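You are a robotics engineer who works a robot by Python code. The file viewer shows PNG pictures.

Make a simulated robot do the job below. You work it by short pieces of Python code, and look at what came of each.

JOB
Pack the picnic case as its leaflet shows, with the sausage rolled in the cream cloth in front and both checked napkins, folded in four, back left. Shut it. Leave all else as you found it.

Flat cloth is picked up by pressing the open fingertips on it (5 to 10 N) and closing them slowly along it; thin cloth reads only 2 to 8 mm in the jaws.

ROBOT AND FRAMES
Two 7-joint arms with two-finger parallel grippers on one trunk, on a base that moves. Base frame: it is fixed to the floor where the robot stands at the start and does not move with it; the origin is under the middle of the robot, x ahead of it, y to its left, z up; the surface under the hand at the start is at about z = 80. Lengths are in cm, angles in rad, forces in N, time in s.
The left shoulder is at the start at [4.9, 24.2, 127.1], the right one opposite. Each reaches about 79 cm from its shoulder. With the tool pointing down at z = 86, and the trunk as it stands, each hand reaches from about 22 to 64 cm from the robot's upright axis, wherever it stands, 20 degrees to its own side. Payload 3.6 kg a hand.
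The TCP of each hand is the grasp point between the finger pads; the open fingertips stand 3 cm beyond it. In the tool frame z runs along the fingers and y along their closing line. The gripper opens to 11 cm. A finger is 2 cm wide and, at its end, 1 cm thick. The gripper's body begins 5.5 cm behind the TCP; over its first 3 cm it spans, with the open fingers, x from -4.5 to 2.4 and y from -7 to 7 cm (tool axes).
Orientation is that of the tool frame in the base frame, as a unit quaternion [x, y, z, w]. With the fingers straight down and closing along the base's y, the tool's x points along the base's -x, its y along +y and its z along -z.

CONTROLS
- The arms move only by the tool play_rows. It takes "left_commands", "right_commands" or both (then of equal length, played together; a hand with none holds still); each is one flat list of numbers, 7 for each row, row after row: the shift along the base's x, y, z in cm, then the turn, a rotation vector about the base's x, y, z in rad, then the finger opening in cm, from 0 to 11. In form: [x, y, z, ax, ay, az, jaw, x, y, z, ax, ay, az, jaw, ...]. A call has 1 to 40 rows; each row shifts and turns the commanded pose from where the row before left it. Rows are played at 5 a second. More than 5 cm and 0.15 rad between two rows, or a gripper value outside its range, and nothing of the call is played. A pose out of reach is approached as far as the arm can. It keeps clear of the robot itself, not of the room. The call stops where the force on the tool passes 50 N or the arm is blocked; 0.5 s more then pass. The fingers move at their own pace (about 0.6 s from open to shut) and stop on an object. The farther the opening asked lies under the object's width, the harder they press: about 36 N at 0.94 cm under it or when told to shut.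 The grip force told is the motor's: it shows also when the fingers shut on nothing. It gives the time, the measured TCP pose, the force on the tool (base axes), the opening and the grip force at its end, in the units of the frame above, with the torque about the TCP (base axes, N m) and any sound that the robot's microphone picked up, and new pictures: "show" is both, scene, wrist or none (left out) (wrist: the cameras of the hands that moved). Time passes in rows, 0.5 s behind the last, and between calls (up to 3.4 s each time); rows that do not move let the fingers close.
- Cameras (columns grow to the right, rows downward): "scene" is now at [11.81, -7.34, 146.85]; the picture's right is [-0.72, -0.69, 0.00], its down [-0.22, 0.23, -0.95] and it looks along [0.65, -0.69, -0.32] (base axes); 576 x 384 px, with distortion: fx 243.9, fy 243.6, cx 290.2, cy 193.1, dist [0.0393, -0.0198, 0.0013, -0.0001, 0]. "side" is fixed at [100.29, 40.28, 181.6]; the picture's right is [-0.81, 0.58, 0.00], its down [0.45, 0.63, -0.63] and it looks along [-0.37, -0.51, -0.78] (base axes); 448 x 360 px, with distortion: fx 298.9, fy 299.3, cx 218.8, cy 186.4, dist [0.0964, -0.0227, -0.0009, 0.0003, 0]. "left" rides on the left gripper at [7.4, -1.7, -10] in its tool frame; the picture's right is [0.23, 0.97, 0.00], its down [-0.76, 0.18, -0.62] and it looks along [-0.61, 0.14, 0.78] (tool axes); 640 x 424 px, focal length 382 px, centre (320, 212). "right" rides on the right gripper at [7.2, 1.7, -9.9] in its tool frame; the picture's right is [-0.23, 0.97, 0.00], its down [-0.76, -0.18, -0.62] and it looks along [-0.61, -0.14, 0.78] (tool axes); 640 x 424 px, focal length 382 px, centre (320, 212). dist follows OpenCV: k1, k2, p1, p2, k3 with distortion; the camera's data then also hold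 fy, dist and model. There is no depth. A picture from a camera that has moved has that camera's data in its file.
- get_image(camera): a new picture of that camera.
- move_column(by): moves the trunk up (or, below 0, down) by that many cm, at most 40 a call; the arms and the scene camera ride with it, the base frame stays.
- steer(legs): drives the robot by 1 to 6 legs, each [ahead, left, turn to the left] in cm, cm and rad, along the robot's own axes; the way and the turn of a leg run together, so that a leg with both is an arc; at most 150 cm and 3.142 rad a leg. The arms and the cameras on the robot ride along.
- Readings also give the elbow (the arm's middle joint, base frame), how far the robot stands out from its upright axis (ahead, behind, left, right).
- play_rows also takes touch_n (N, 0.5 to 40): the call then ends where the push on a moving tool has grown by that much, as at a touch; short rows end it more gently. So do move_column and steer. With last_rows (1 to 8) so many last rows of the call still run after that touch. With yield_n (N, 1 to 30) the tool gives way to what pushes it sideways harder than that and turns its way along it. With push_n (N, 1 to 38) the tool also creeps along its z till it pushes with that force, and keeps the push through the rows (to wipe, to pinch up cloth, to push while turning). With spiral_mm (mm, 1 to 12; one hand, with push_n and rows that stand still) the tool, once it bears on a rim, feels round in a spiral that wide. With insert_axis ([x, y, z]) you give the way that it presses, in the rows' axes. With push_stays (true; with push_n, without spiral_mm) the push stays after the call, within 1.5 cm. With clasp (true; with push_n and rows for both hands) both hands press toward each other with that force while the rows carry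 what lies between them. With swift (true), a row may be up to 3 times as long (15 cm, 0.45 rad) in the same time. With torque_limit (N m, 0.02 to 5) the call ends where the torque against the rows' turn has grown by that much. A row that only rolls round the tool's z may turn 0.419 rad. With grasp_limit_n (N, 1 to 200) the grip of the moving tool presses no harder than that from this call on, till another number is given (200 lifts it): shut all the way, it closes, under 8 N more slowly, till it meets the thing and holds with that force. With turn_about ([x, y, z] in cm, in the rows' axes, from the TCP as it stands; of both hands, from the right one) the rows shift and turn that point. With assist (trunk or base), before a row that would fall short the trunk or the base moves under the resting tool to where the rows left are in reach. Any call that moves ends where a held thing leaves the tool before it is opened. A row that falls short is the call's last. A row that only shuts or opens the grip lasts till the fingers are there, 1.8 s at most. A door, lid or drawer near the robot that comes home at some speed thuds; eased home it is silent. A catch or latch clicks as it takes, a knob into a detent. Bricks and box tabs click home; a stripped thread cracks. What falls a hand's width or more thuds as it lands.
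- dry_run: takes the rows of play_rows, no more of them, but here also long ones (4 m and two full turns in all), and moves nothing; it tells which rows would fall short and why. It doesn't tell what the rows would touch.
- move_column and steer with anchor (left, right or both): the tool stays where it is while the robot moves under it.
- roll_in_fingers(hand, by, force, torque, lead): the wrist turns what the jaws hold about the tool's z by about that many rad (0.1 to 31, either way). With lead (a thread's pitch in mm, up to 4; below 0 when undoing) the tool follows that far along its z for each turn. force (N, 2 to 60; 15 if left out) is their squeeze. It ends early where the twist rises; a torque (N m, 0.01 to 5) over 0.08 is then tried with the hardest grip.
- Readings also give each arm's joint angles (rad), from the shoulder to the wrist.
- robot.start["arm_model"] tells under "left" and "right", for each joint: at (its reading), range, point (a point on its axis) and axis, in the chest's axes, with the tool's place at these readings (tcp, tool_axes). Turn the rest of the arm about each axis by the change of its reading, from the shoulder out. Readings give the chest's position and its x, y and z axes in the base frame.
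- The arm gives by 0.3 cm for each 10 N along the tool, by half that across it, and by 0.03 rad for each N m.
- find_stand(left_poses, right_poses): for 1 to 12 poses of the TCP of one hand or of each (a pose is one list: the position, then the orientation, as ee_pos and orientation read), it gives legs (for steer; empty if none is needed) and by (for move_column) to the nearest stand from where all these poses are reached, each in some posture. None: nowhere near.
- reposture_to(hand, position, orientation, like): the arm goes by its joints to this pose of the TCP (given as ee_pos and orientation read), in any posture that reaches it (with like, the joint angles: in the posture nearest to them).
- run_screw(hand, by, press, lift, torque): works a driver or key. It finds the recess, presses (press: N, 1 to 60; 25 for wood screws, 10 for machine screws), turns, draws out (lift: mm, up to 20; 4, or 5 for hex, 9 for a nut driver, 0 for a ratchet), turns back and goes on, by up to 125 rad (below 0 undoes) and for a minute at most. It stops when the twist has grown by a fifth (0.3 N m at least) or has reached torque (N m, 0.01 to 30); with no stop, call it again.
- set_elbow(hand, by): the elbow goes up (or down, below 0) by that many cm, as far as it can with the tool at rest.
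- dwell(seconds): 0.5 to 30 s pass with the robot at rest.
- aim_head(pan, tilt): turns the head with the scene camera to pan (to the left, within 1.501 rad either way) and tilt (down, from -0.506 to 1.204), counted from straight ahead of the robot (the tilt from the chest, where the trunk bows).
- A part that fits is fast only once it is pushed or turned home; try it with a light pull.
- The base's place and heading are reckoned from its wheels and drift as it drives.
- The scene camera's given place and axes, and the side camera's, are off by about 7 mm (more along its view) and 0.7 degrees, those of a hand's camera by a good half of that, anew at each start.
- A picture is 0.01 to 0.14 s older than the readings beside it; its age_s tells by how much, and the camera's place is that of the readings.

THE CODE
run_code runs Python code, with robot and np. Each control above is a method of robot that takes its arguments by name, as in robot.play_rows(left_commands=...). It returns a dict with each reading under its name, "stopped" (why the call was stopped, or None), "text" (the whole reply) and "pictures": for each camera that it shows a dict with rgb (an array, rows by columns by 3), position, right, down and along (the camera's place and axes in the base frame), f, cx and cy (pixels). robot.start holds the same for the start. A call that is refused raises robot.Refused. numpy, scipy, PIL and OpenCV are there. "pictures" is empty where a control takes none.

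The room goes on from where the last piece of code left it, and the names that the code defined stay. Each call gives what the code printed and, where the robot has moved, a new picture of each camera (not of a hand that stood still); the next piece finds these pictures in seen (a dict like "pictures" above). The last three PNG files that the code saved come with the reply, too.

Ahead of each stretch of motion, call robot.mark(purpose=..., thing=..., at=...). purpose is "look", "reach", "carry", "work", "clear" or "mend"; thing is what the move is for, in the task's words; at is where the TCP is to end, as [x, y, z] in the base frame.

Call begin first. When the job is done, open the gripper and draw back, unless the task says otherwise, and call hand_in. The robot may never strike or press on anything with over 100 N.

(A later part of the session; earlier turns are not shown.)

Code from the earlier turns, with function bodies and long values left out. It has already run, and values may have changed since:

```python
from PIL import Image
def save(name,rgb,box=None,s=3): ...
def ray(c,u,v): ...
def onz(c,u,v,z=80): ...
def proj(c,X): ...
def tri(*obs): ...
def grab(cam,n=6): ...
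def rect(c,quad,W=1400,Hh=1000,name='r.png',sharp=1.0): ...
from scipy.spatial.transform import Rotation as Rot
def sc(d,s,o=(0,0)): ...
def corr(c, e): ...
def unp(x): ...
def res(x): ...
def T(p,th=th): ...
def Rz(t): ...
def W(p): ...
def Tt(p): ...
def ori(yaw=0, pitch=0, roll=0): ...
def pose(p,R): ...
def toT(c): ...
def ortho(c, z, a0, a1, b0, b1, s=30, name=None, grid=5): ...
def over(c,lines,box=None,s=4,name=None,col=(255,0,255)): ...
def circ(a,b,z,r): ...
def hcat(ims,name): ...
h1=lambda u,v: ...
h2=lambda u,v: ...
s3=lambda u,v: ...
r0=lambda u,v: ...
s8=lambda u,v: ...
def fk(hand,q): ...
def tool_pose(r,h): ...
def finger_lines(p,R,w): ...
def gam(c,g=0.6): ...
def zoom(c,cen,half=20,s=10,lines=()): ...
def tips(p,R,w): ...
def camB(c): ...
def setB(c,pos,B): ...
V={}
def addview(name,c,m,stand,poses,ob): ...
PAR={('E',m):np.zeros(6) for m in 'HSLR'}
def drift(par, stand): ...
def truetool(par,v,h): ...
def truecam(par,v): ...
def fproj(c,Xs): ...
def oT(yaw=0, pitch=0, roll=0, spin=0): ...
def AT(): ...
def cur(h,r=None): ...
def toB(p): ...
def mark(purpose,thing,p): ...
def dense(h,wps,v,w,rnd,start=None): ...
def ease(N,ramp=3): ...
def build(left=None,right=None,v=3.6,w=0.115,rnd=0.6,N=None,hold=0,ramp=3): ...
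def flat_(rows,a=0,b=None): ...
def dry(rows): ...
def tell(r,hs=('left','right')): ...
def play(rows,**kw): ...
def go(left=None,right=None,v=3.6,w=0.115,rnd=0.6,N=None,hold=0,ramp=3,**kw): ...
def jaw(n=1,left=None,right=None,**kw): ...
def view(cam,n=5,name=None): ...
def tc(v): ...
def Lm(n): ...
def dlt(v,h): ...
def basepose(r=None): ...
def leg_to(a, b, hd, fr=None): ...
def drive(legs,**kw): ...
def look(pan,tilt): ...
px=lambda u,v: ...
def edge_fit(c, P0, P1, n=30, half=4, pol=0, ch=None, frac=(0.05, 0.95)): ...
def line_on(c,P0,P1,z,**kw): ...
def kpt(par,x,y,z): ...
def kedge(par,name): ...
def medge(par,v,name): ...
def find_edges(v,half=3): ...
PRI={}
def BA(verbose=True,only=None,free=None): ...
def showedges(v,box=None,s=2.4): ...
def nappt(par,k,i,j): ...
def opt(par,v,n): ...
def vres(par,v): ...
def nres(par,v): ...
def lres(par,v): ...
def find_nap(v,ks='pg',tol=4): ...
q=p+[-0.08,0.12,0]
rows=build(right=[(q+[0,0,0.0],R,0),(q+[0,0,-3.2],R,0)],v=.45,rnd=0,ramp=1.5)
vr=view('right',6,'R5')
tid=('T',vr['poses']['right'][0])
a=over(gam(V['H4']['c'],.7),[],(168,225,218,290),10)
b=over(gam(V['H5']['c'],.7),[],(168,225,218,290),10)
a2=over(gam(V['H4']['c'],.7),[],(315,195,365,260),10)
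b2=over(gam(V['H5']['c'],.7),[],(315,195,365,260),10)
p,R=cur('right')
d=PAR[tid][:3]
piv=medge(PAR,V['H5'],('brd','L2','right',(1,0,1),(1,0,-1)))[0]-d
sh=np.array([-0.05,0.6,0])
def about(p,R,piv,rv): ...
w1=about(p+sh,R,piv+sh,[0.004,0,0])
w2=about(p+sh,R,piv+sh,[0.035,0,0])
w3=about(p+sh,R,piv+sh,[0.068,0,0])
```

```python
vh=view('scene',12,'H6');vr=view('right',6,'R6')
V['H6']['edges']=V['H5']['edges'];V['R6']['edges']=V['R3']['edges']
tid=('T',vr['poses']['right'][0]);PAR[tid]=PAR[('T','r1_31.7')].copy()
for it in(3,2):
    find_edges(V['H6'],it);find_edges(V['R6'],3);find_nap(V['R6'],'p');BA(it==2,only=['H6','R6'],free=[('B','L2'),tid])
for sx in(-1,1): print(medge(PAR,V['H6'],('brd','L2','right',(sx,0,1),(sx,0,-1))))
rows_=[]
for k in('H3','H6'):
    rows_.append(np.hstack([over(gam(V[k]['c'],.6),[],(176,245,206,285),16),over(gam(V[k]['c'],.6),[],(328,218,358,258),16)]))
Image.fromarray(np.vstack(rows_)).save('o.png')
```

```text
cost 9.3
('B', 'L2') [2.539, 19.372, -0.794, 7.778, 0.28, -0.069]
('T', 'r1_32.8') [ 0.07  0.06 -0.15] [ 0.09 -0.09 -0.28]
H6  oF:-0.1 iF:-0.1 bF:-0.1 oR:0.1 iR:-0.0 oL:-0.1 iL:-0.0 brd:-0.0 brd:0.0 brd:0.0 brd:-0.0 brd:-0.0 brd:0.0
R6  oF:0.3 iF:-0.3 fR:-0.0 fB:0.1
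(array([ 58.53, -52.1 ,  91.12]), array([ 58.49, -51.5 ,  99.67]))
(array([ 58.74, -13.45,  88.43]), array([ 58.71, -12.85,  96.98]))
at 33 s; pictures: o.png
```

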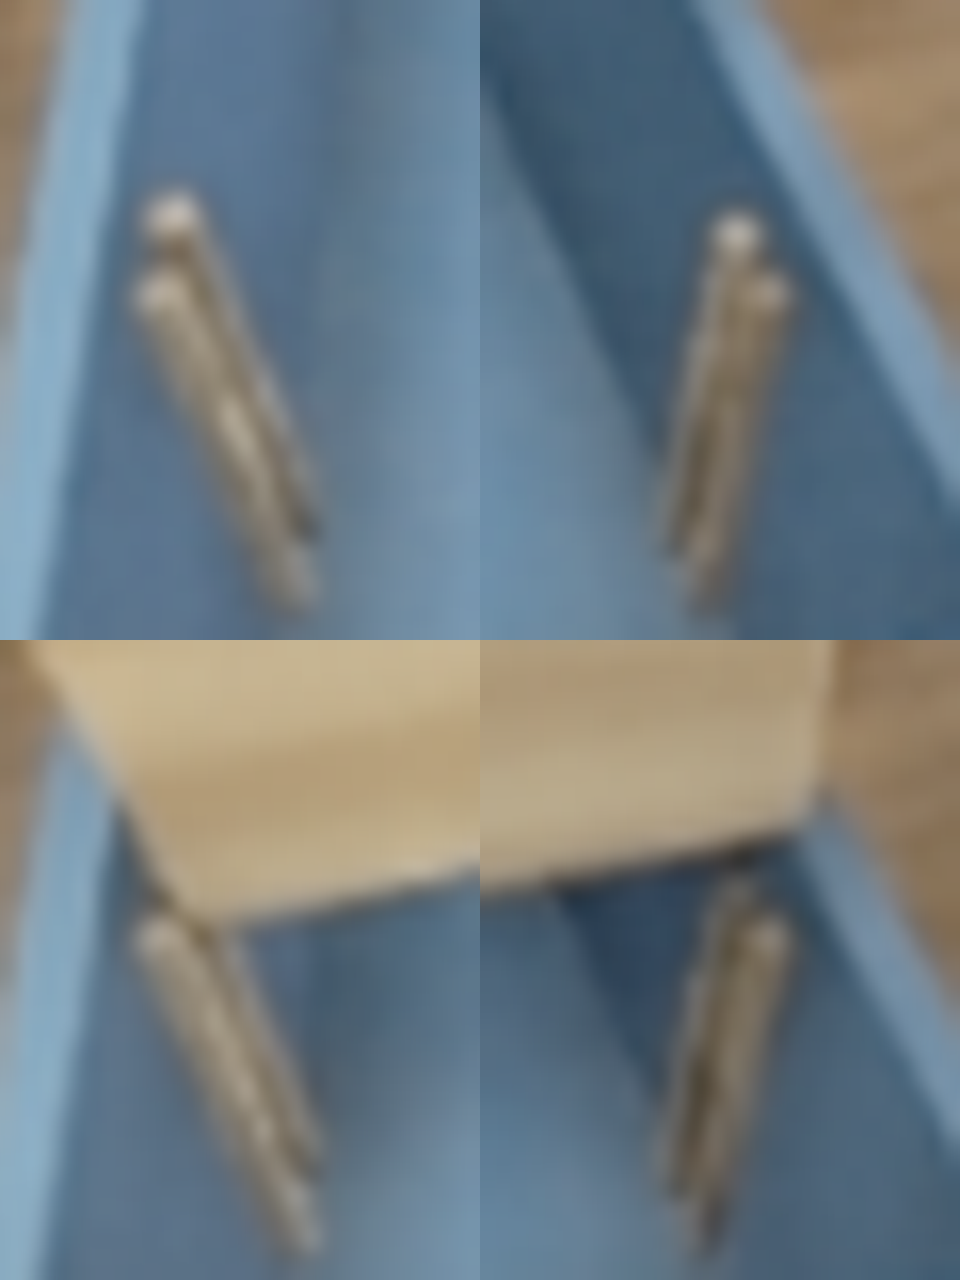

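```python
p,R=cur('right');d=PAR[tid][:3]
pr_=medge(PAR,V['H6'],('brd','L2','right',(-1,0,1),(-1,0,-1)))[0]-d
p1,R1_=about(p,R,pr_,[0.036,0,0]);R1_=Rz(np.radians(.15))*R1_;p1=p1+[-0.12,-0.05,0]
p2=p1+[0,0.5,0]
print(p,p1,p2)
r=go(right=[(p1,R1_,0),(p2,R1_,0)],v=.25,w=.015,rnd=0,ramp=1,hold=2,touch_n=3)
def boardfit(tag,key='L2',prev=None):
    vh=view('scene',10,'H'+tag);vr=view('right',5,'R'+tag)
    vh['edges']=V['H5']['edges'];vr['edges']=V['R3']['edges']
    t_=('T',vr['poses']['right'][0]);PAR[t_]=PAR[prev].copy()
    for it in(3,2):
        find_edges(vh,it);find_edges(vr,4);find_nap(vr,'p');BA(it==2,only=['H'+tag,'R'+tag],free=[('B',key),t_])
    for sx in(-1,1): print(medge(PAR,vh,('brd',key,'right',(sx,0,1),(sx,0,-1))))
    hcat([over(gam(vh['c'],.6),[],(172,235,212,285),14),over(gam(vh['c'],.6),[],(322,210,362,260),14)],'o.png')
    del V['H'+tag],V['R'+tag]
    return t_,vh
tid,vh=boardfit('7',prev=tid)
```

```text
[ 58.52 -34.82  97.86] [ 58.4  -35.12  98.48] [ 58.4  -34.62  98.48]
right p [ 58.37 -34.63  98.49] z [ 0.    0.03 -1.  ] yaw -89.96 w 0.54 gf 35.8 F [ 0.25 -1.29 -0.7 ] M [-0.11  0.   -0.02] q [ 2.3   0.56 -2.52  1.77  2.34 -1.08  3.  ] elb [ 46.12 -56.33 133.21]
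t 34.8 chest [-1.21, -29.43, 120.26] stopped: stopped in row 8 (right hand): the force on the tool changed by as much as was asked; the commanded pose now lies on the row's line, as far along as the tool got ['left_mean force: [0.09, -0.1, -1.88]', 'right_mean force: [-0.18, -1.0, -0.81]', "right joints allow a turn about the tool's z of: [0.0, -6.283]", "stopped in row 8 (right hand): the force on the tool changed by as much as was asked; the commanded pose now lies on the row's line, as far along as the tool got"]
cost 7.2
('B', 'L2') [2.545, 19.372, -0.834, 7.734, 0.28, -0.067]
('T', 'r1_34.8') [ 0.06  0.04 -0.17] [ 0.1  -0.11 -0.31]
H7  oF:-0.1 iF:-0.1 bF:-0.1 oR:0.1 iR:-0.1 oL:-0.1 iL:-0.1 brd:-0.0 brd:0.0 brd:0.0 brd:-0.0 brd:-0.0 brd:0.0
R7  oF:0.3 iF:-0.3 fR:0.0 fB:0.0
(array([ 58.37, -51.66,  91.13]), array([ 58.34, -51.38,  99.69]))
(array([ 58.56, -12.93,  89.89]), array([ 58.53, -12.66,  98.45]))
at 35 s; pictures: scene, right, side, o.png
```

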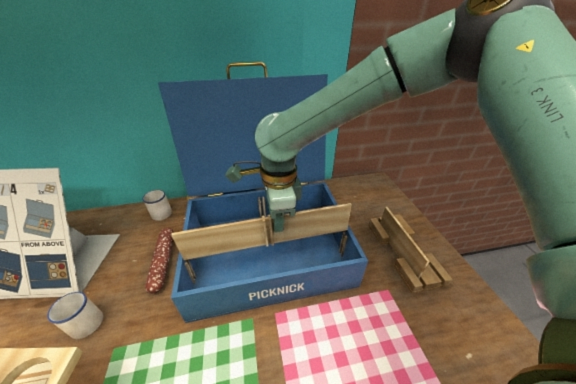

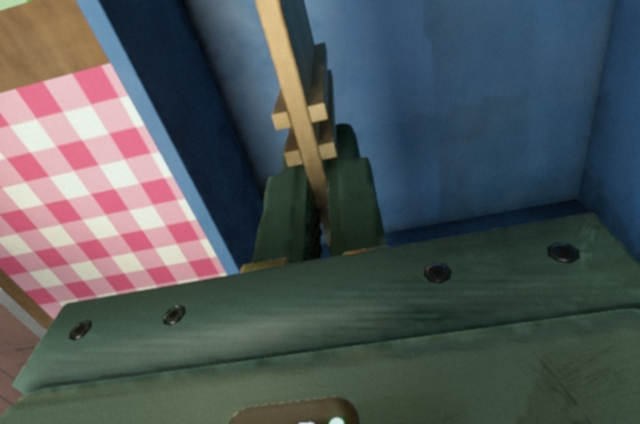

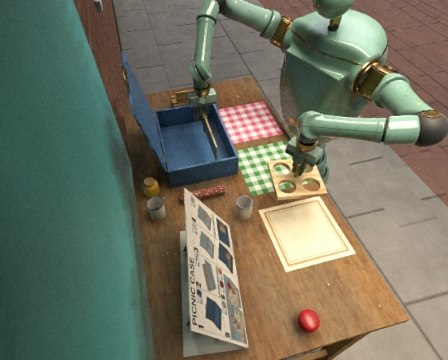

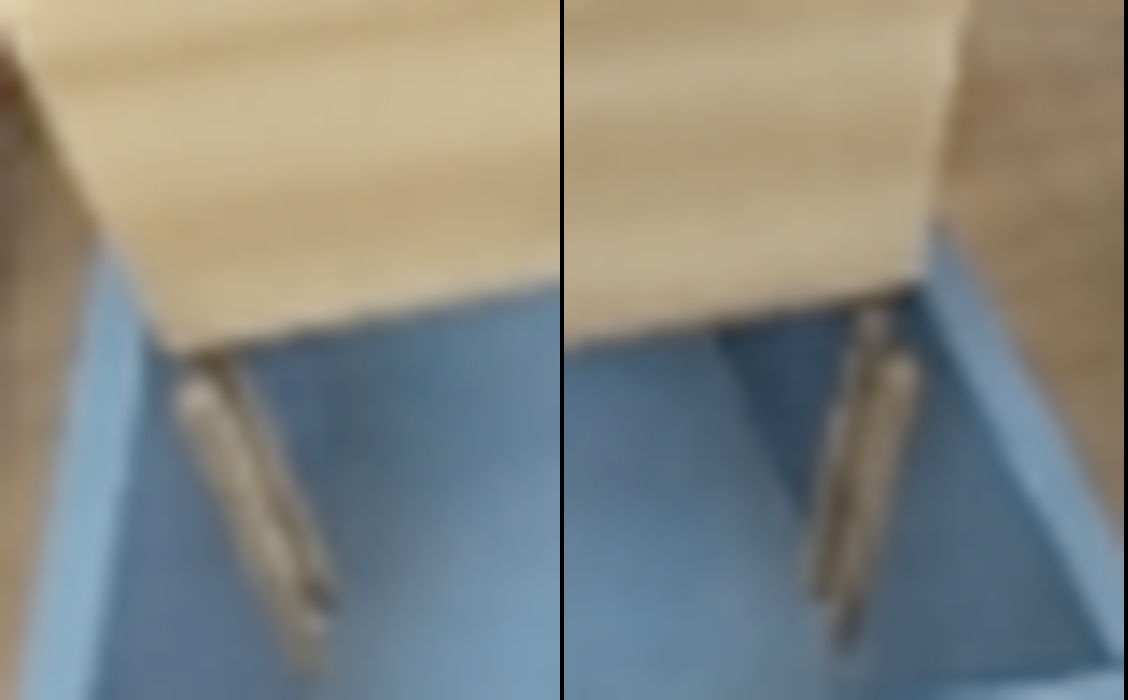

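```python
p,R=cur('right');d=PAR[tid][:3]
pl_=medge(PAR,vh,('brd','L2','right',(1,0,1),(1,0,-1)))[0]-d
p1,R1_=about(p,R,pl_,[0.032,0,0]);p1=p1+[0.05,-0.05,0]
mark("carry","long divider",p1-[0,0,9.1])
r=go(right=[(p1,R1_,0),(p1-[0,0,2.0],R1_,0)],v=.3,w=.012,rnd=0,ramp=1,touch_n=4)
```

```text
right p [ 58.52 -35.    96.76] z [ 0.    0.07 -1.  ] yaw -89.97 w 0.58 gf 35.9 F [ 1.4  -0.35 -1.4 ] M [ 0.02 -0.12 -0.02] q [ 2.26  0.6  -2.52  1.77  2.28 -1.02  2.98] elb [ 46.48 -57.06 132.  ]
t 37.1 chest [-1.17, -29.43, 120.25] stopped: stopped in row 9 (right hand): the force on the tool changed by as much as was asked; the commanded pose now lies on the row's line, as far along as the tool got ["right joints allow a turn about the tool's z of: [0.0, -6.283]", "stopped in row 9 (right hand): the force on the tool changed by as much as was asked; the commanded pose now lies on the row's line, as far along as the tool got"]
at 37 s; pictures: scene, right, side
```

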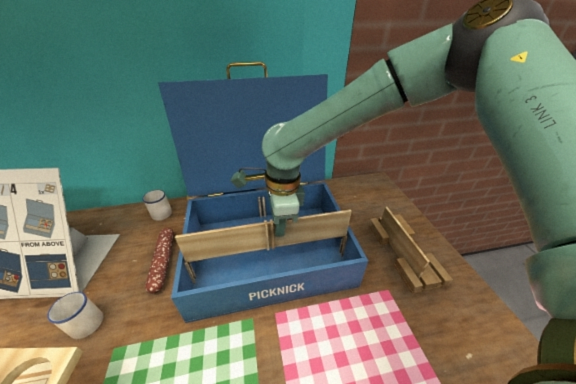

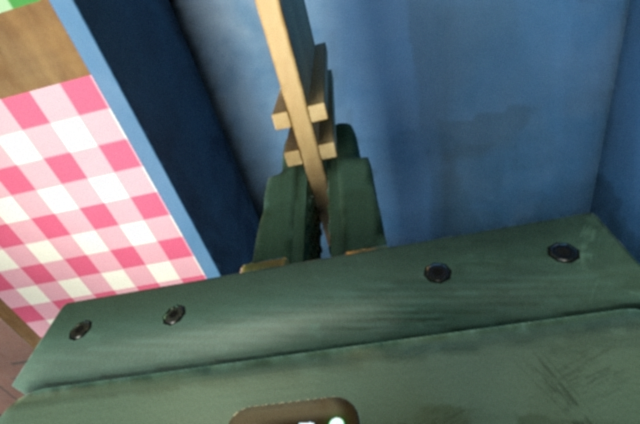

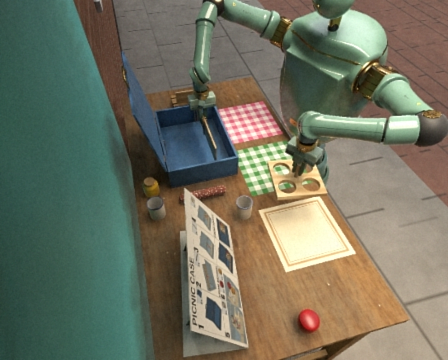

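```python
p,R=cur('right')
r=go(right=[(p+[0.1,0,-0.3],R,0),(p+[0.1,0,-3.0],R,0)],v=.4,rnd=0,ramp=1.5,touch_n=10)
tid,vh=boardfit('8',prev=tid)
```

```text
right p [ 58.54 -34.96  93.86] z [ 0.    0.07 -1.  ] yaw -89.97 w 0.58 gf 35.8 F [ 1.39  0.28 -0.7 ] M [-0.06 -0.11  0.04] q [ 2.19  0.58 -2.52  1.75  2.22 -0.96  2.98] elb [ 47.23 -56.47 130.39]
t 39.2 chest [-1.17, -29.42, 120.25] stopped: None ["right joints allow a turn about the tool's z of: [0.0, -6.283]"]
cost 26.8
('B', 'L2') [2.411, 19.374, -0.885, 7.668, 0.28, -0.066]
('T', 'r1_39.2') [ 0.05  0.12 -0.22] [ 0.04 -0.05 -0.12]
H8  oF:-0.1 iF:-0.1 bF:-0.1 oR:0.1 iR:-0.0 oL:-0.1 iL:-0.0 brd:0.0 brd:0.1 brd:0.1 brd:-0.0 brd:-0.1 brd:-0.1
R8  oF:0.4 iF:-0.2 fR:0.4 fB:0.0
(array([ 58.58, -51.79,  85.94]), array([ 58.56, -51.81,  94.5 ]))
(array([ 58.64, -13.05,  86.02]), array([ 58.62, -13.06,  94.57]))
at 39 s; pictures: scene, right, side, o.png
```

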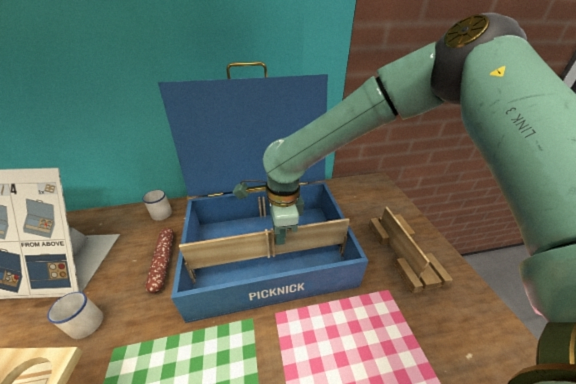

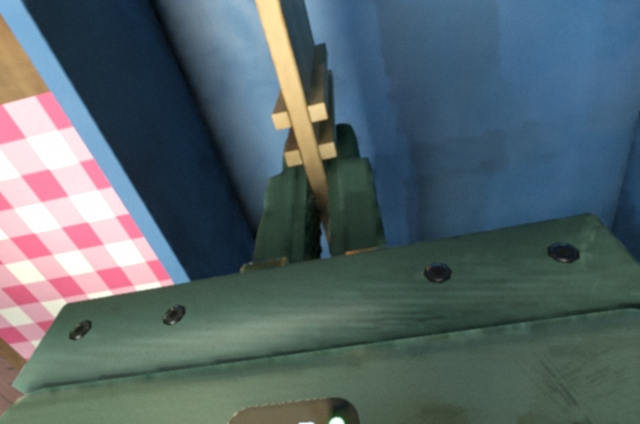

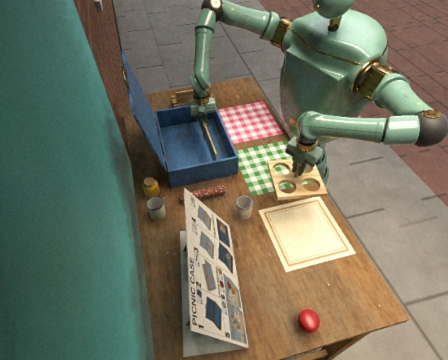

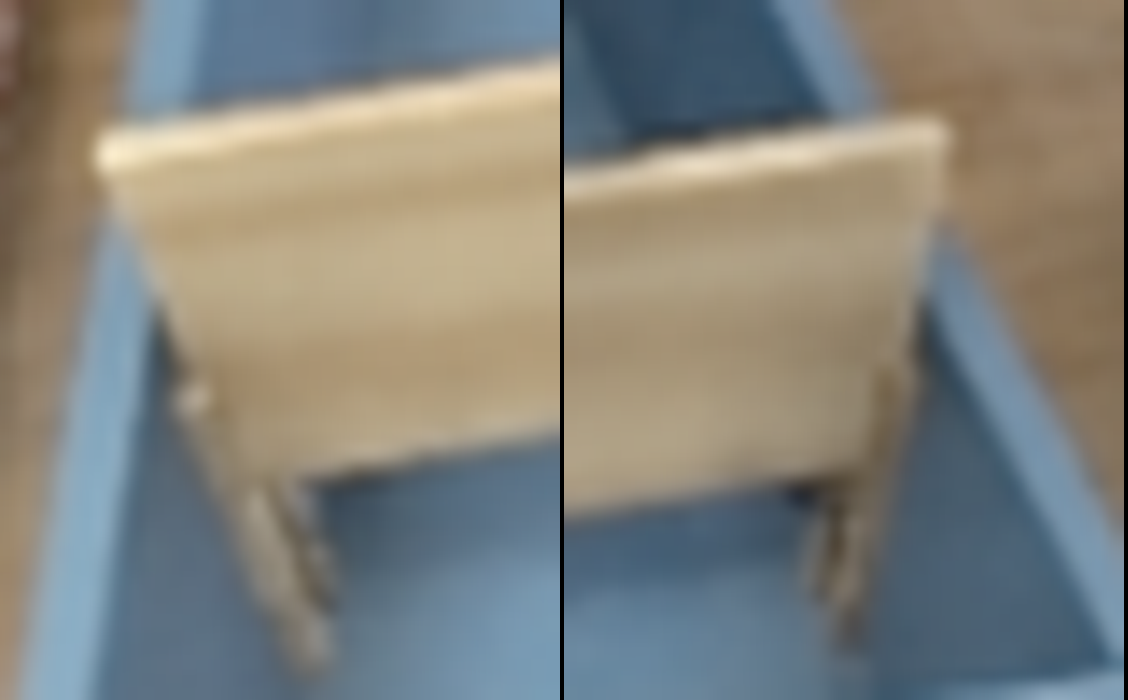

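```python
p,R=cur('right')
r=go(right=[(p+[0.1,0,-5.7],R,0)],v=.45,rnd=0,ramp=1.5,touch_n=10)
```

```text
right p [ 58.64 -34.95  88.73] z [ 0.    0.07 -1.  ] yaw -89.97 w 0.58 gf 36.0 F [-0.63 -0.01 -1.7 ] M [-0.04 -0.08  0.  ] q [ 2.05  0.56 -2.52  1.69  2.12 -0.86  2.99] elb [ 48.45 -55.4  126.99]
t 42.6 chest [-1.31, -29.44, 120.33] stopped: stopped in row 14 (right hand): the force on the tool changed by as much as was asked; the commanded pose now lies on the row's line, as far along as the tool got ["right joints allow a turn about the tool's z of: [0.0, -6.283]", "stopped in row 14 (right hand): the force on the tool changed by as much as was asked; the commanded pose now lies on the row's line, as far along as the tool got"]
at 43 s; pictures: scene, right, side
```

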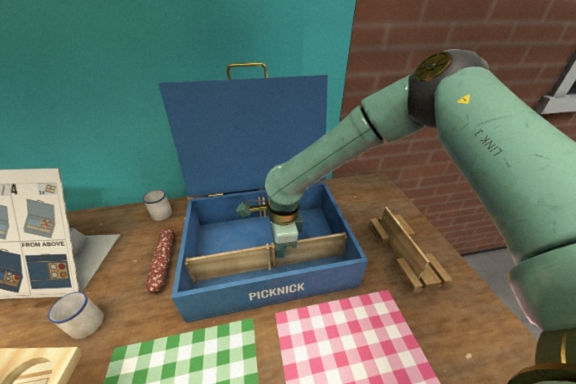

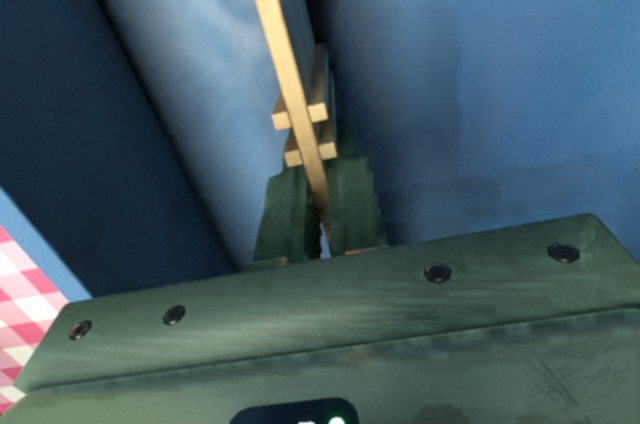

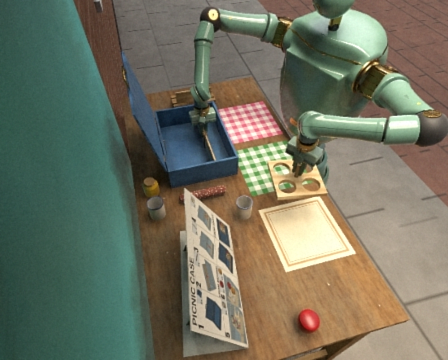

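```python
p,R=cur('right')
mark("clear","long divider",p+[0,0,7])
r=jaw(right=2.6)
g=Lm('SDf')+[2.4,0,0];print(g)
mark("reach","short divider",(g[0],g[1],88.4))
rows=build(right=[(p+[0,-0.4,7.5],R,2.6),((55,-50,99),oT(-45),2.6),((g[0],g[1],97.5),oT(-3),2.6),((g[0],g[1],94.5),oT(0),2.6)],rnd=.9)
dry(rows)
r=play(rows)
v=view('right',6,'R9');c=tc(v)
over(gam(c,.8),[np.array([Lm('SDf'),Lm('SDb')])],(150,0,640,280),3.2,'o.png')
```

```text
right p [ 58.59 -34.9   88.66] z [ 0.    0.07 -1.  ] yaw -89.97 w 2.56 gf 0.1 F [-0.13  0.06  0.1 ] M [-0.01 -0.03  0.  ] q [ 2.05  0.56 -2.52  1.69  2.11 -0.86  2.99] elb [ 48.49 -55.27 127.  ]
t 43.2 chest [-1.26, -29.44, 120.32] stopped: None ['left_mean force: [-0.06, 0.02, -1.75]', 'right_mean force: [-0.31, 0.01, -0.04]', "right joints allow a turn about the tool's z of: [0.0, -6.283]"]
[ 49.47 -66.72  89.49]
dry(19): every row is in reach
right p [ 49.45 -66.8   94.55] z [ 0.01  0.   -1.  ] yaw -0.03 w 2.56 gf 0.1 F [0.06 0.13 0.1 ] M [-0.03  0.01  0.01] q [ 2.21  1.86 -2.18  2.07  1.97 -1.85  1.18] elb [ 23.86 -80.52 115.2 ]
t 47.4 chest [-1.22, -29.44, 120.2] stopped: None ["right joints allow a turn about the tool's z of: [1.745, -4.538]"]
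at 47 s; pictures: scene, right, side, o.png
```

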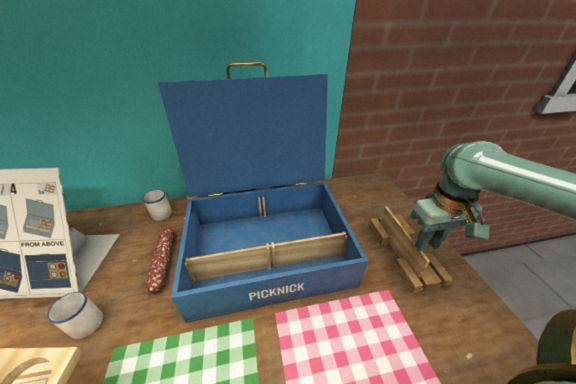

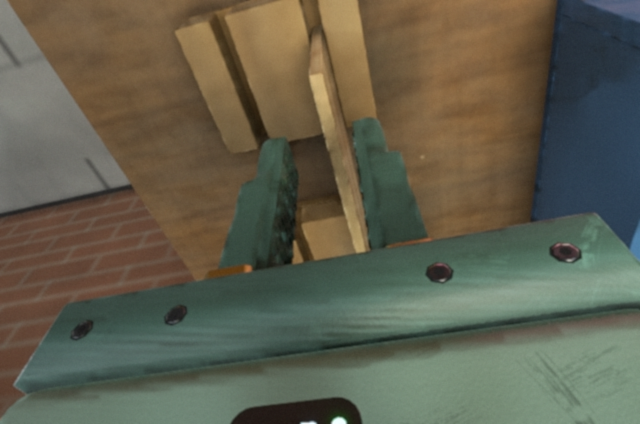

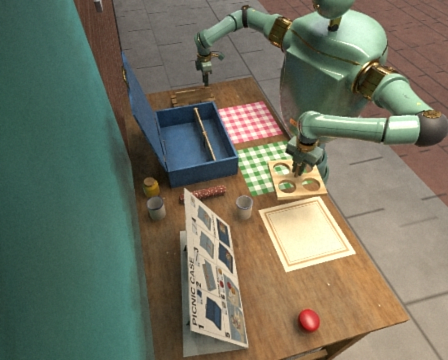

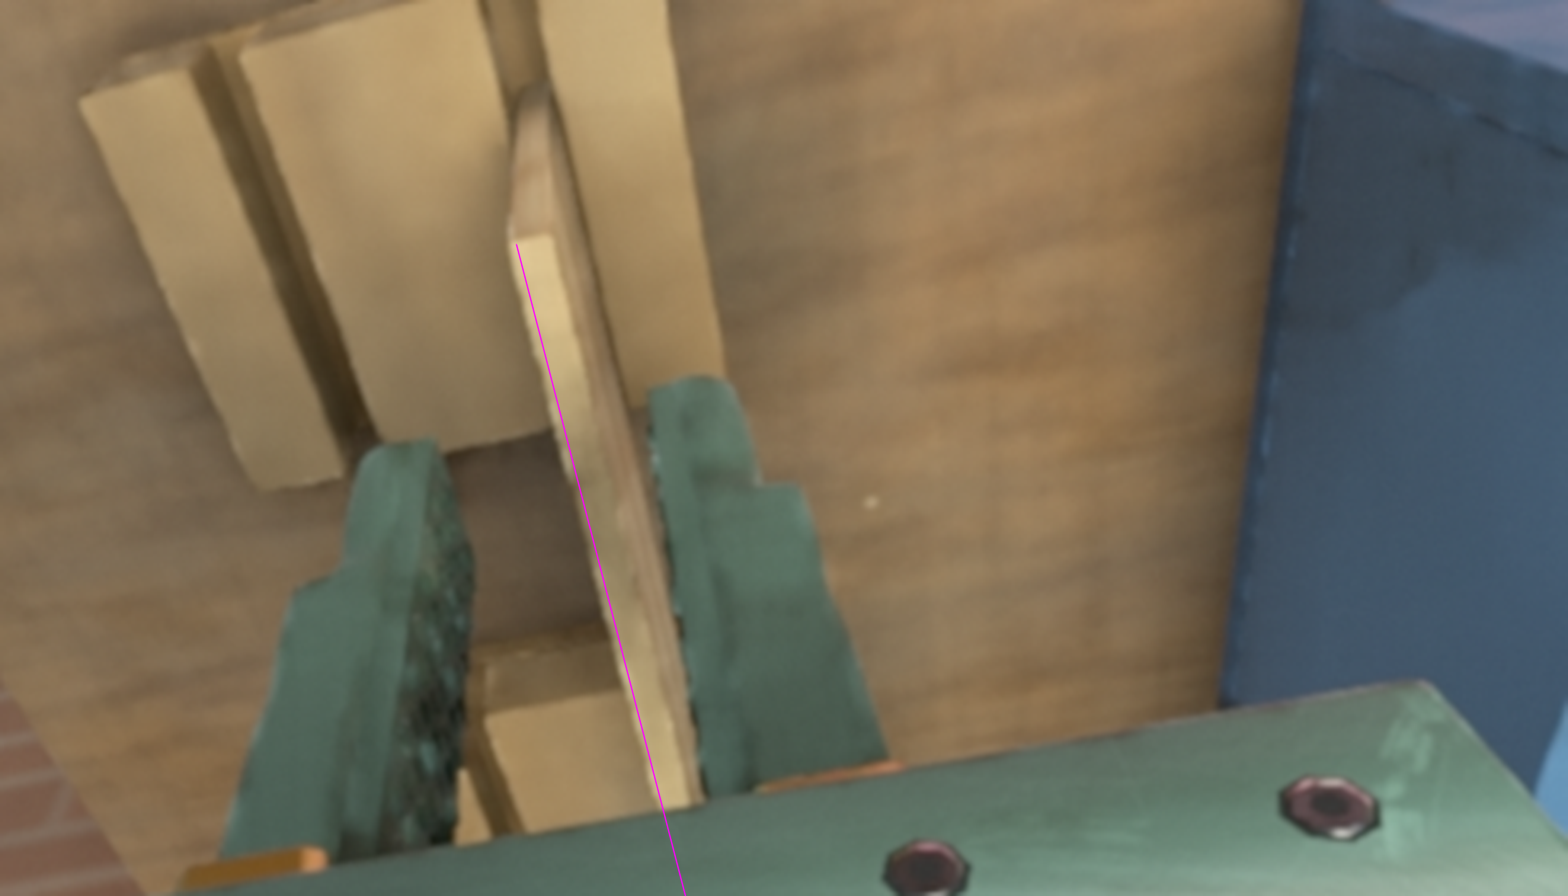

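```python
c=tc(V['R9']);zt=89.45
p1=onz(c,*px(532,238),zt);p2=onz(c,*px(675,806),zt);yw=np.degrees(np.arctan2(*(p2-p1)[1::-1]));print(p1,p2,yw)
g=np.array([p1[0]+2.4,p1[1]+2.4*np.tan(np.radians(yw)),88.4])
r=go(right=[(g+[0,0,3],oT(yw),2.6),(g,oT(yw),2.2)],v=2.0,touch_n=6)
if not r['stopped']:
    r=jaw(right=0);SG=cur('right')
```

```text
[ 47.05 -66.51  89.45] [ 57.76 -66.46  89.45] 0.2496499998787654
right p [ 49.5  -66.5   88.41] z [-0. -0. -1.] yaw 0.22 w 2.27 gf 0.2 F [ 0.15  0.16 -0.1 ] M [-0.03  0.01  0.  ] q [ 1.96  1.75 -2.21  2.    1.78 -1.47  1.05] elb [ 26.11 -80.27 117.5 ]
t 50.6 chest [-1.25, -29.44, 120.26] stopped: None ["right joints allow a turn about the tool's z of: [1.92, -4.014]"]
right p [ 49.54 -66.47  88.41] z [-0. -0. -1.] yaw 0.22 w 0.5 gf 36.0 F [-0.13  0.38  1.  ] M [-0.03  0.02  0.  ] q [ 1.96  1.75 -2.21  2.    1.78 -1.47  1.05] elb [ 26.19 -80.23 117.5 ]
t 51.1 chest [-1.26, -29.43, 120.26] stopped: None ['left_mean force: [0.0, 0.04, -1.85]', 'right_mean force: [-0.05, 0.34, 0.54]', "right joints allow a turn about the tool's z of: [1.92, -4.014]"]
at 51 s; pictures: scene, right, side
```

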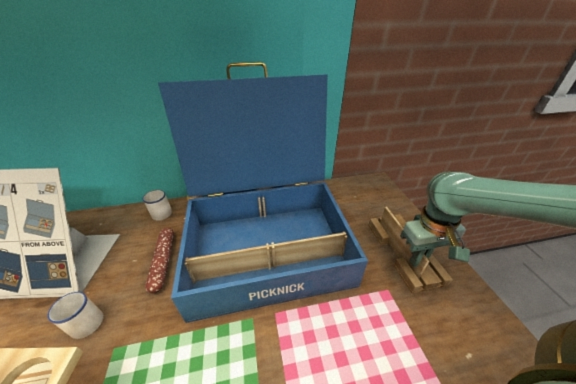

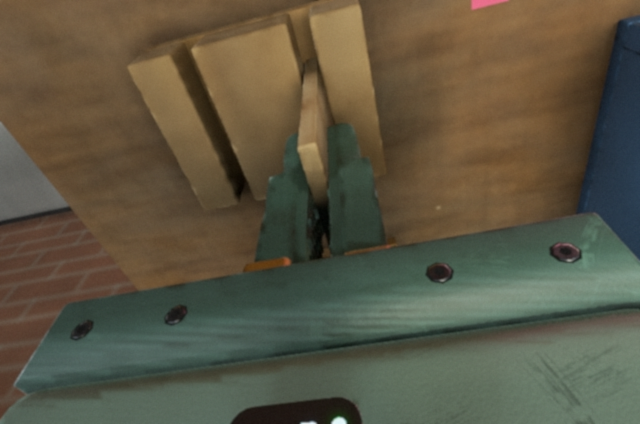

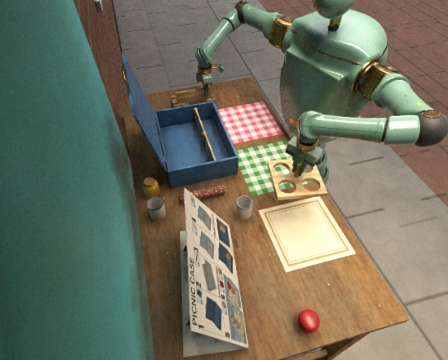

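```python
p,R=SG
hov=np.array([60.9,-32.42,88.41+9.6])
mark("carry","short divider",(61.5,-32.42,88.4))
rows=build(right=[(p+[0,0,12.5],R,0),((54,-55,102),None,0),((60.5,-34,101.8),oT(-0.15),0),(hov+[0,0,1.8],None,0),(hov,None,0)],rnd=.6,hold=2)
dry(rows);r=play(rows)
vr=view('right',8,'R10');vh=view('scene',8,'H10')
hcat([over(gam(vr['c'],.8),[],(240,0,400,200),6),over(gam(vh['c'],.7),[],(235,160,305,270),10)],'o.png')
```

```text
dry(19): every row is in reach
right p [ 60.87 -32.4   98.01] z [ 0. -0. -1.] yaw -0.14 w 0.5 gf 36.2 F [ 0.06  0.13 -0.4 ] M [-0.02  0.05  0.01] q [ 1.79  0.7  -1.78  1.6   2.15 -1.7   1.75] elb [ 48.61 -58.31 121.48]
t 55.0 chest [-1.18, -29.44, 120.14] stopped: None ['left_mean force: [0.01, 0.04, -1.67]', 'right_mean force: [0.28, 0.16, -0.78]', "right joints allow a turn about the tool's z of: [1.571, -5.236]"]
at 55 s; pictures: scene, right, side, o.png
```

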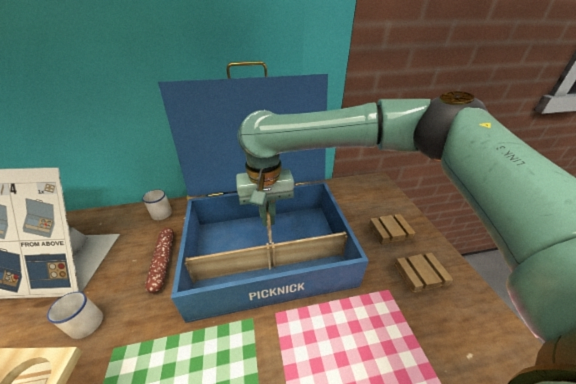

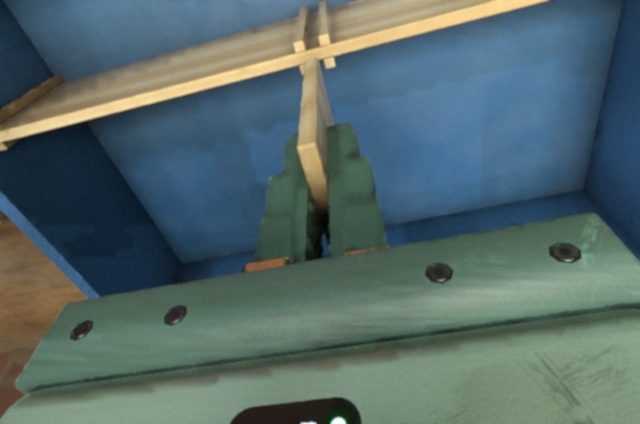

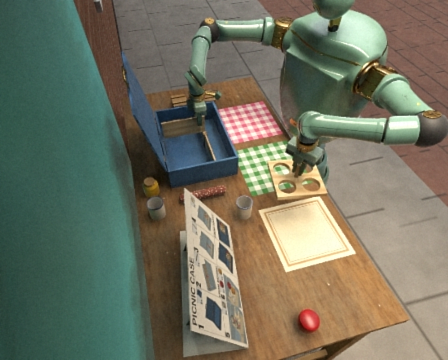

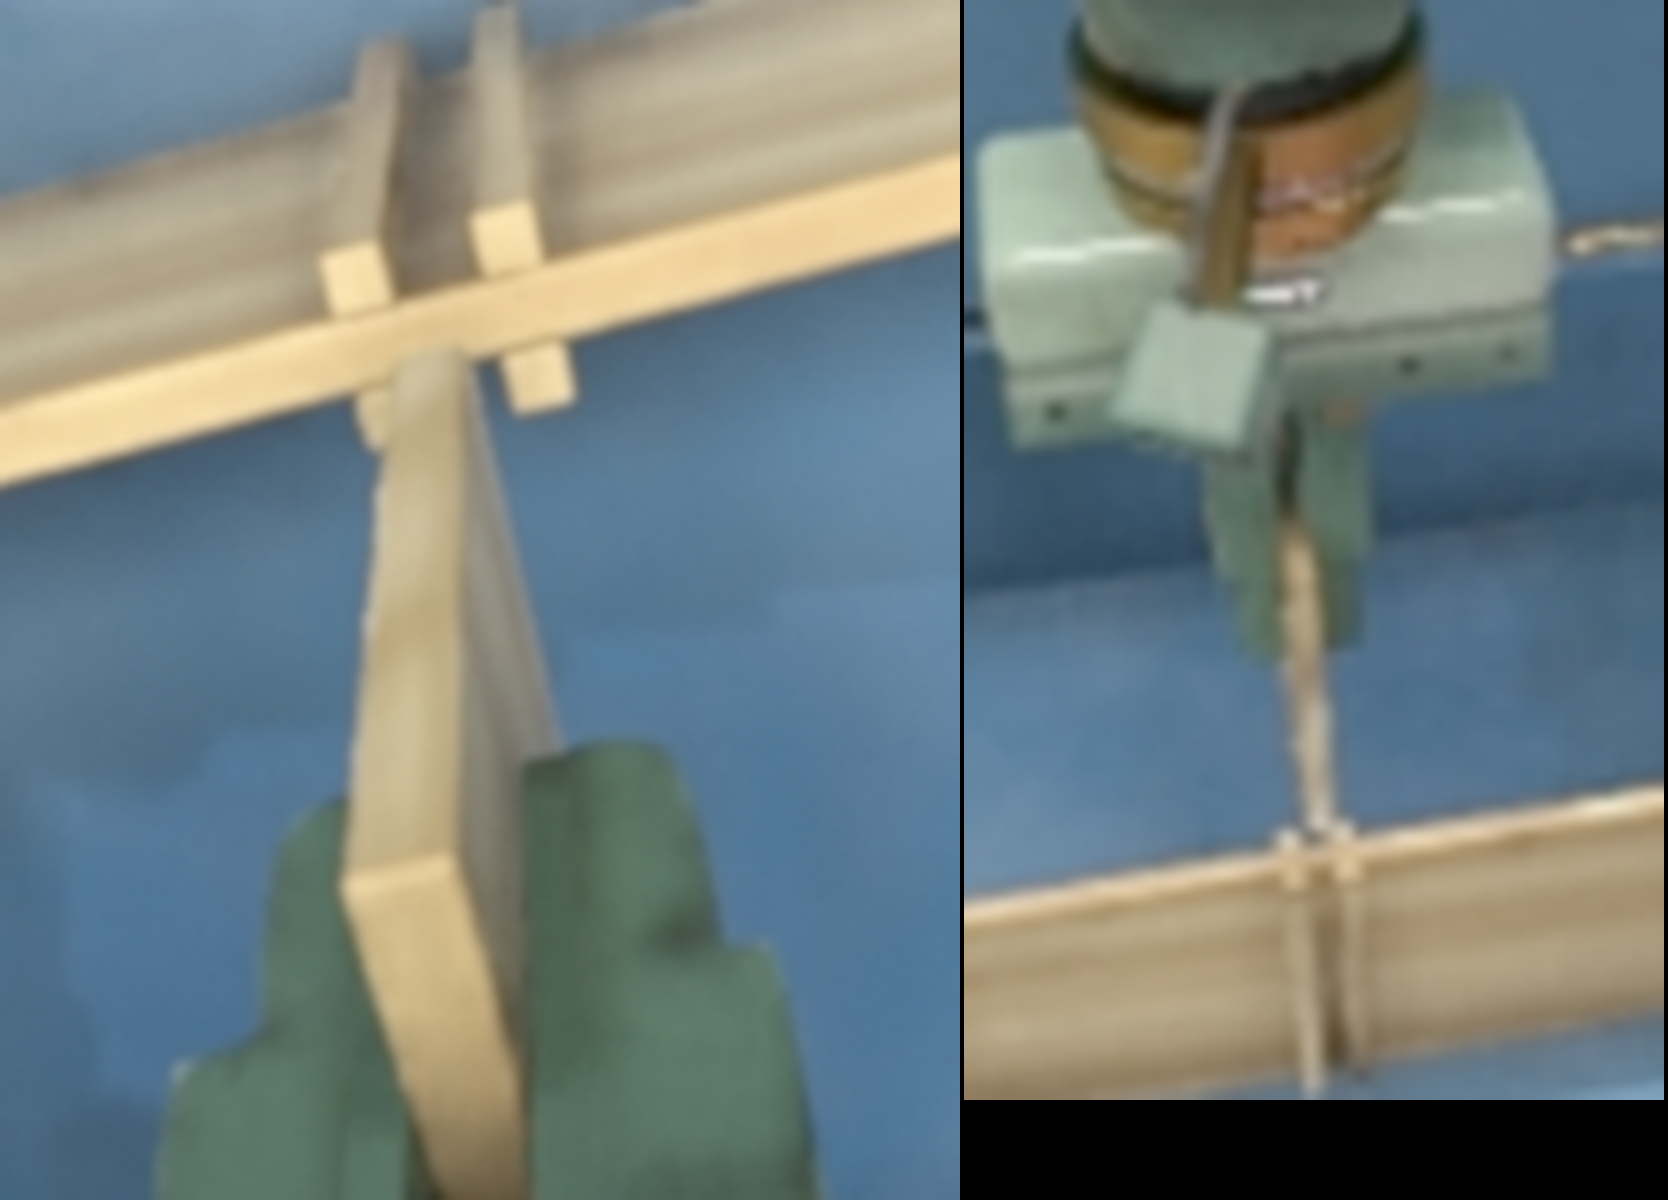

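```python
v=V['R10'];v['edges']=[('fB',.05,.3),('fB',.6,.95),('fR',.4,.95),('fL',.4,.95),('iR',.4,.7)]
tid=('T',v['poses']['right'][0]);PAR[tid]=np.zeros(6)
for it in(6,3): find_edges(v,it);BA(it==3,only=['R10'],free=[tid])
c=tc(v);p,R,_=truetool(PAR,v,'right');print('tool',p,np.degrees(np.arctan2(-R[0,1],R[1,1])),R[:,2])
px=lambda u,v:(240+u/6,v/6);zr=89.37
for nm,L in(('ribA',[(321,256),(378,242),(394,302),(336,317)]),('ribB',[(472,212),(527,200),(543,262),(486,276)]),('ribB back',[(502,354),(563,340),(578,399),(517,415)])):
    print(nm,[onz(c,*px(*q),zr)[:2].round(2).tolist() for q in L])
for q in((398,358),(467,347)): print('bot',onz(c,*px(*q),p[2]-7.55))
for q in((343,884),(456,853)): print('top',onz(c,*px(*q),p[2]+1.02))
for a_ in(58.37,58.93):
    k,sd,n=line_on(c,(a_,-49,zr),(a_,-21,zr),zr,half=4,n=50);print('long',np.degrees(k[0]),np.polyval(k,-32.4),sd,n)
Image.fromarray(showedges(v,(0,0,640,300))).save('o.png')
```

```text
cost 5.9
('T', 'r1_55.0') [ 0.11 -0.18 -0.24] [ 0.26  0.11 -0.48]
R10  fB:0.1 fB:-0.1 fR:0.3 fL:-0.1 iR:-0.1
tool [ 60.99 -32.58  97.77] -0.6210620272699935 [-0.  0. -1.]
ribA [[57.9, -33.25], [57.91, -32.78], [58.38, -32.78], [58.38, -33.27]]
ribB [[57.88, -32.0], [57.9, -31.56], [58.38, -31.54], [58.37, -32.01]]
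ribB back [[58.99, -32.03], [59.01, -31.52], [59.5, -31.51], [59.5, -32.03]]
bot [ 58.57 -32.77  90.22]
bot [ 58.62 -32.23  90.22]
top [ 58.49 -32.76  98.79]
top [ 58.46 -32.18  98.79]
long 0.07136188982353751 58.403902211388235 0.005543359963257094 43
long -0.008921840639903634 58.98881713732488 0.004920432576644348 46
at 55 s; pictures: o.png
```

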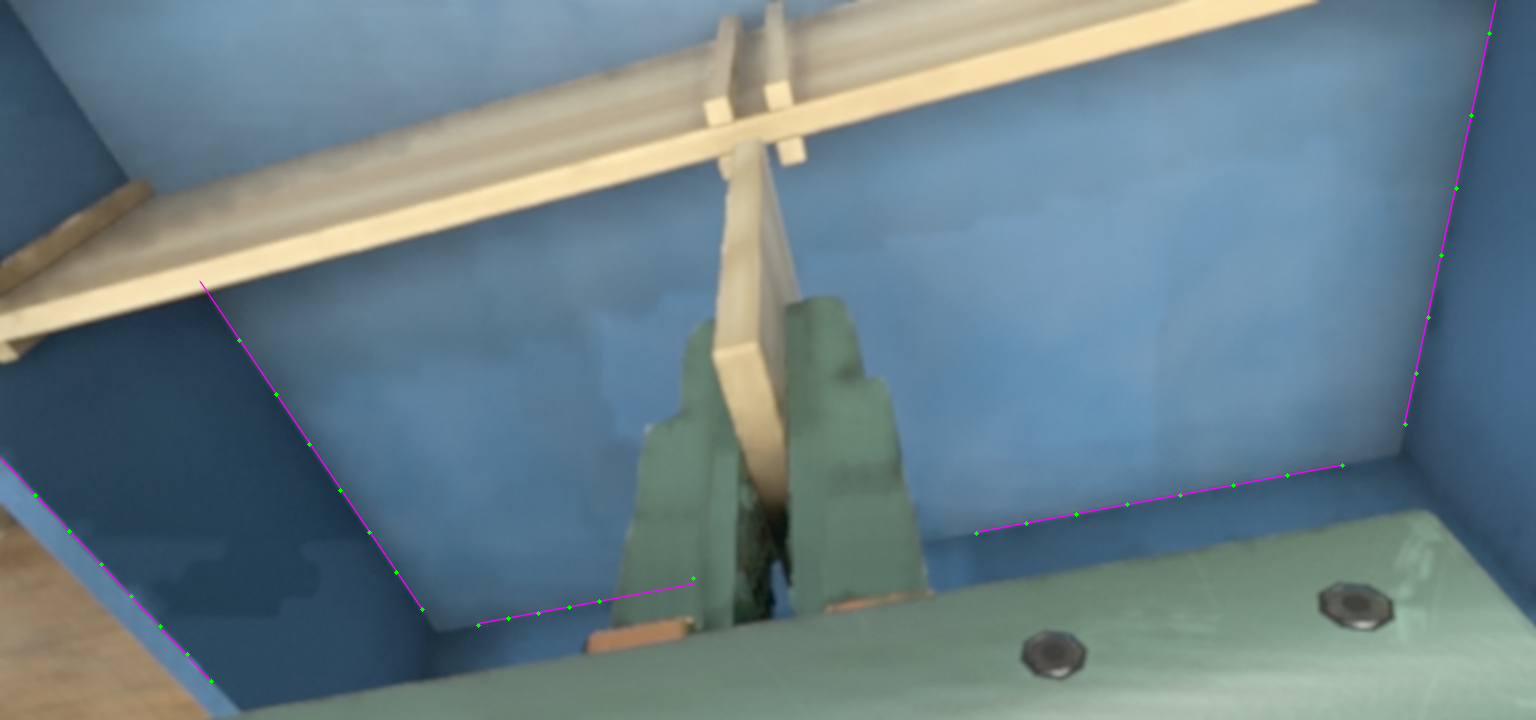

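```python
p,R=cur('right')
piv=p+[-2.45,0,0]
p1,R1_=about(p,R,piv,[0,0,np.radians(.5)]);p1=p1+[0.6,0.10,-0.45]
r=go(right=[(p1,R1_,0)],N=3,ramp=1,hold=2,touch_n=3)
def sdlook():
    v=view('right',8);v['edges']=V['R10']['edges'];V['tmp']=v
    t_=('T',v['poses']['right'][0]);PAR[t_]=PAR[('T','r1_55.0')].copy()
    for it in(4,3): find_edges(v,it);BA(False,only=['tmp'],free=[t_])
    del V['tmp'];c=tc(v);p,R,_=truetool(PAR,v,'right');print('tool',p,np.degrees(np.arctan2(-R[0,1],R[1,1])))
    for q in((398,358),(467,347)): print('bot',onz(c,*px(*q),p[2]-7.55))
    for b_ in(-33.26,-32.78,-32.02,-31.53):
        pts=np.array([onz(c,*q,zr) for q in edge_fit(c,(57.95,b_,zr),(58.35,b_,zr),n=5,half=3,frac=(.3,.7))]);print('rib',pts.mean(0) if len(pts) else None)
    k,sd,n=line_on(c,(58.95,-49,zr),(58.95,-21,zr),zr,half=3,n=50);print('long back',np.degrees(k[0]),np.polyval(k,-32.4),sd,n)
    over(gam(c,.8),[],(270,0,370,110),10,'o.png')
sdlook()
```

```text
right p [ 61.5  -32.31  97.54] z [-0. -0. -1.] yaw 0.33 w 0.5 gf 36.4 F [-0.03  0.09 -0.7 ] M [-0.02  0.05  0.  ] q [ 1.78  0.69 -1.78  1.57  2.14 -1.69  1.72] elb [ 48.71 -57.85 121.1 ]
t 56.2 chest [-1.18, -29.44, 120.14] stopped: None ['left_mean force: [-0.01, 0.06, -1.69]', 'right_mean force: [0.1, 0.16, -0.6]', "right joints allow a turn about the tool's z of: [1.571, -5.236]"]
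tool [ 61.63 -32.49  97.29] -0.14201406289365956
bot [ 59.19 -32.72  89.74]
bot [ 59.24 -32.17  89.74]
rib [ 58.15 -33.28  89.37]
rib [ 58.15 -32.77  89.37]
rib [ 58.15 -32.02  89.37]
rib [ 58.15 -31.53  89.37]
long back -0.021058406875497645 58.998786700925095 0.004675840241306657 44
at 56 s; pictures: scene, right, side, o.png
```

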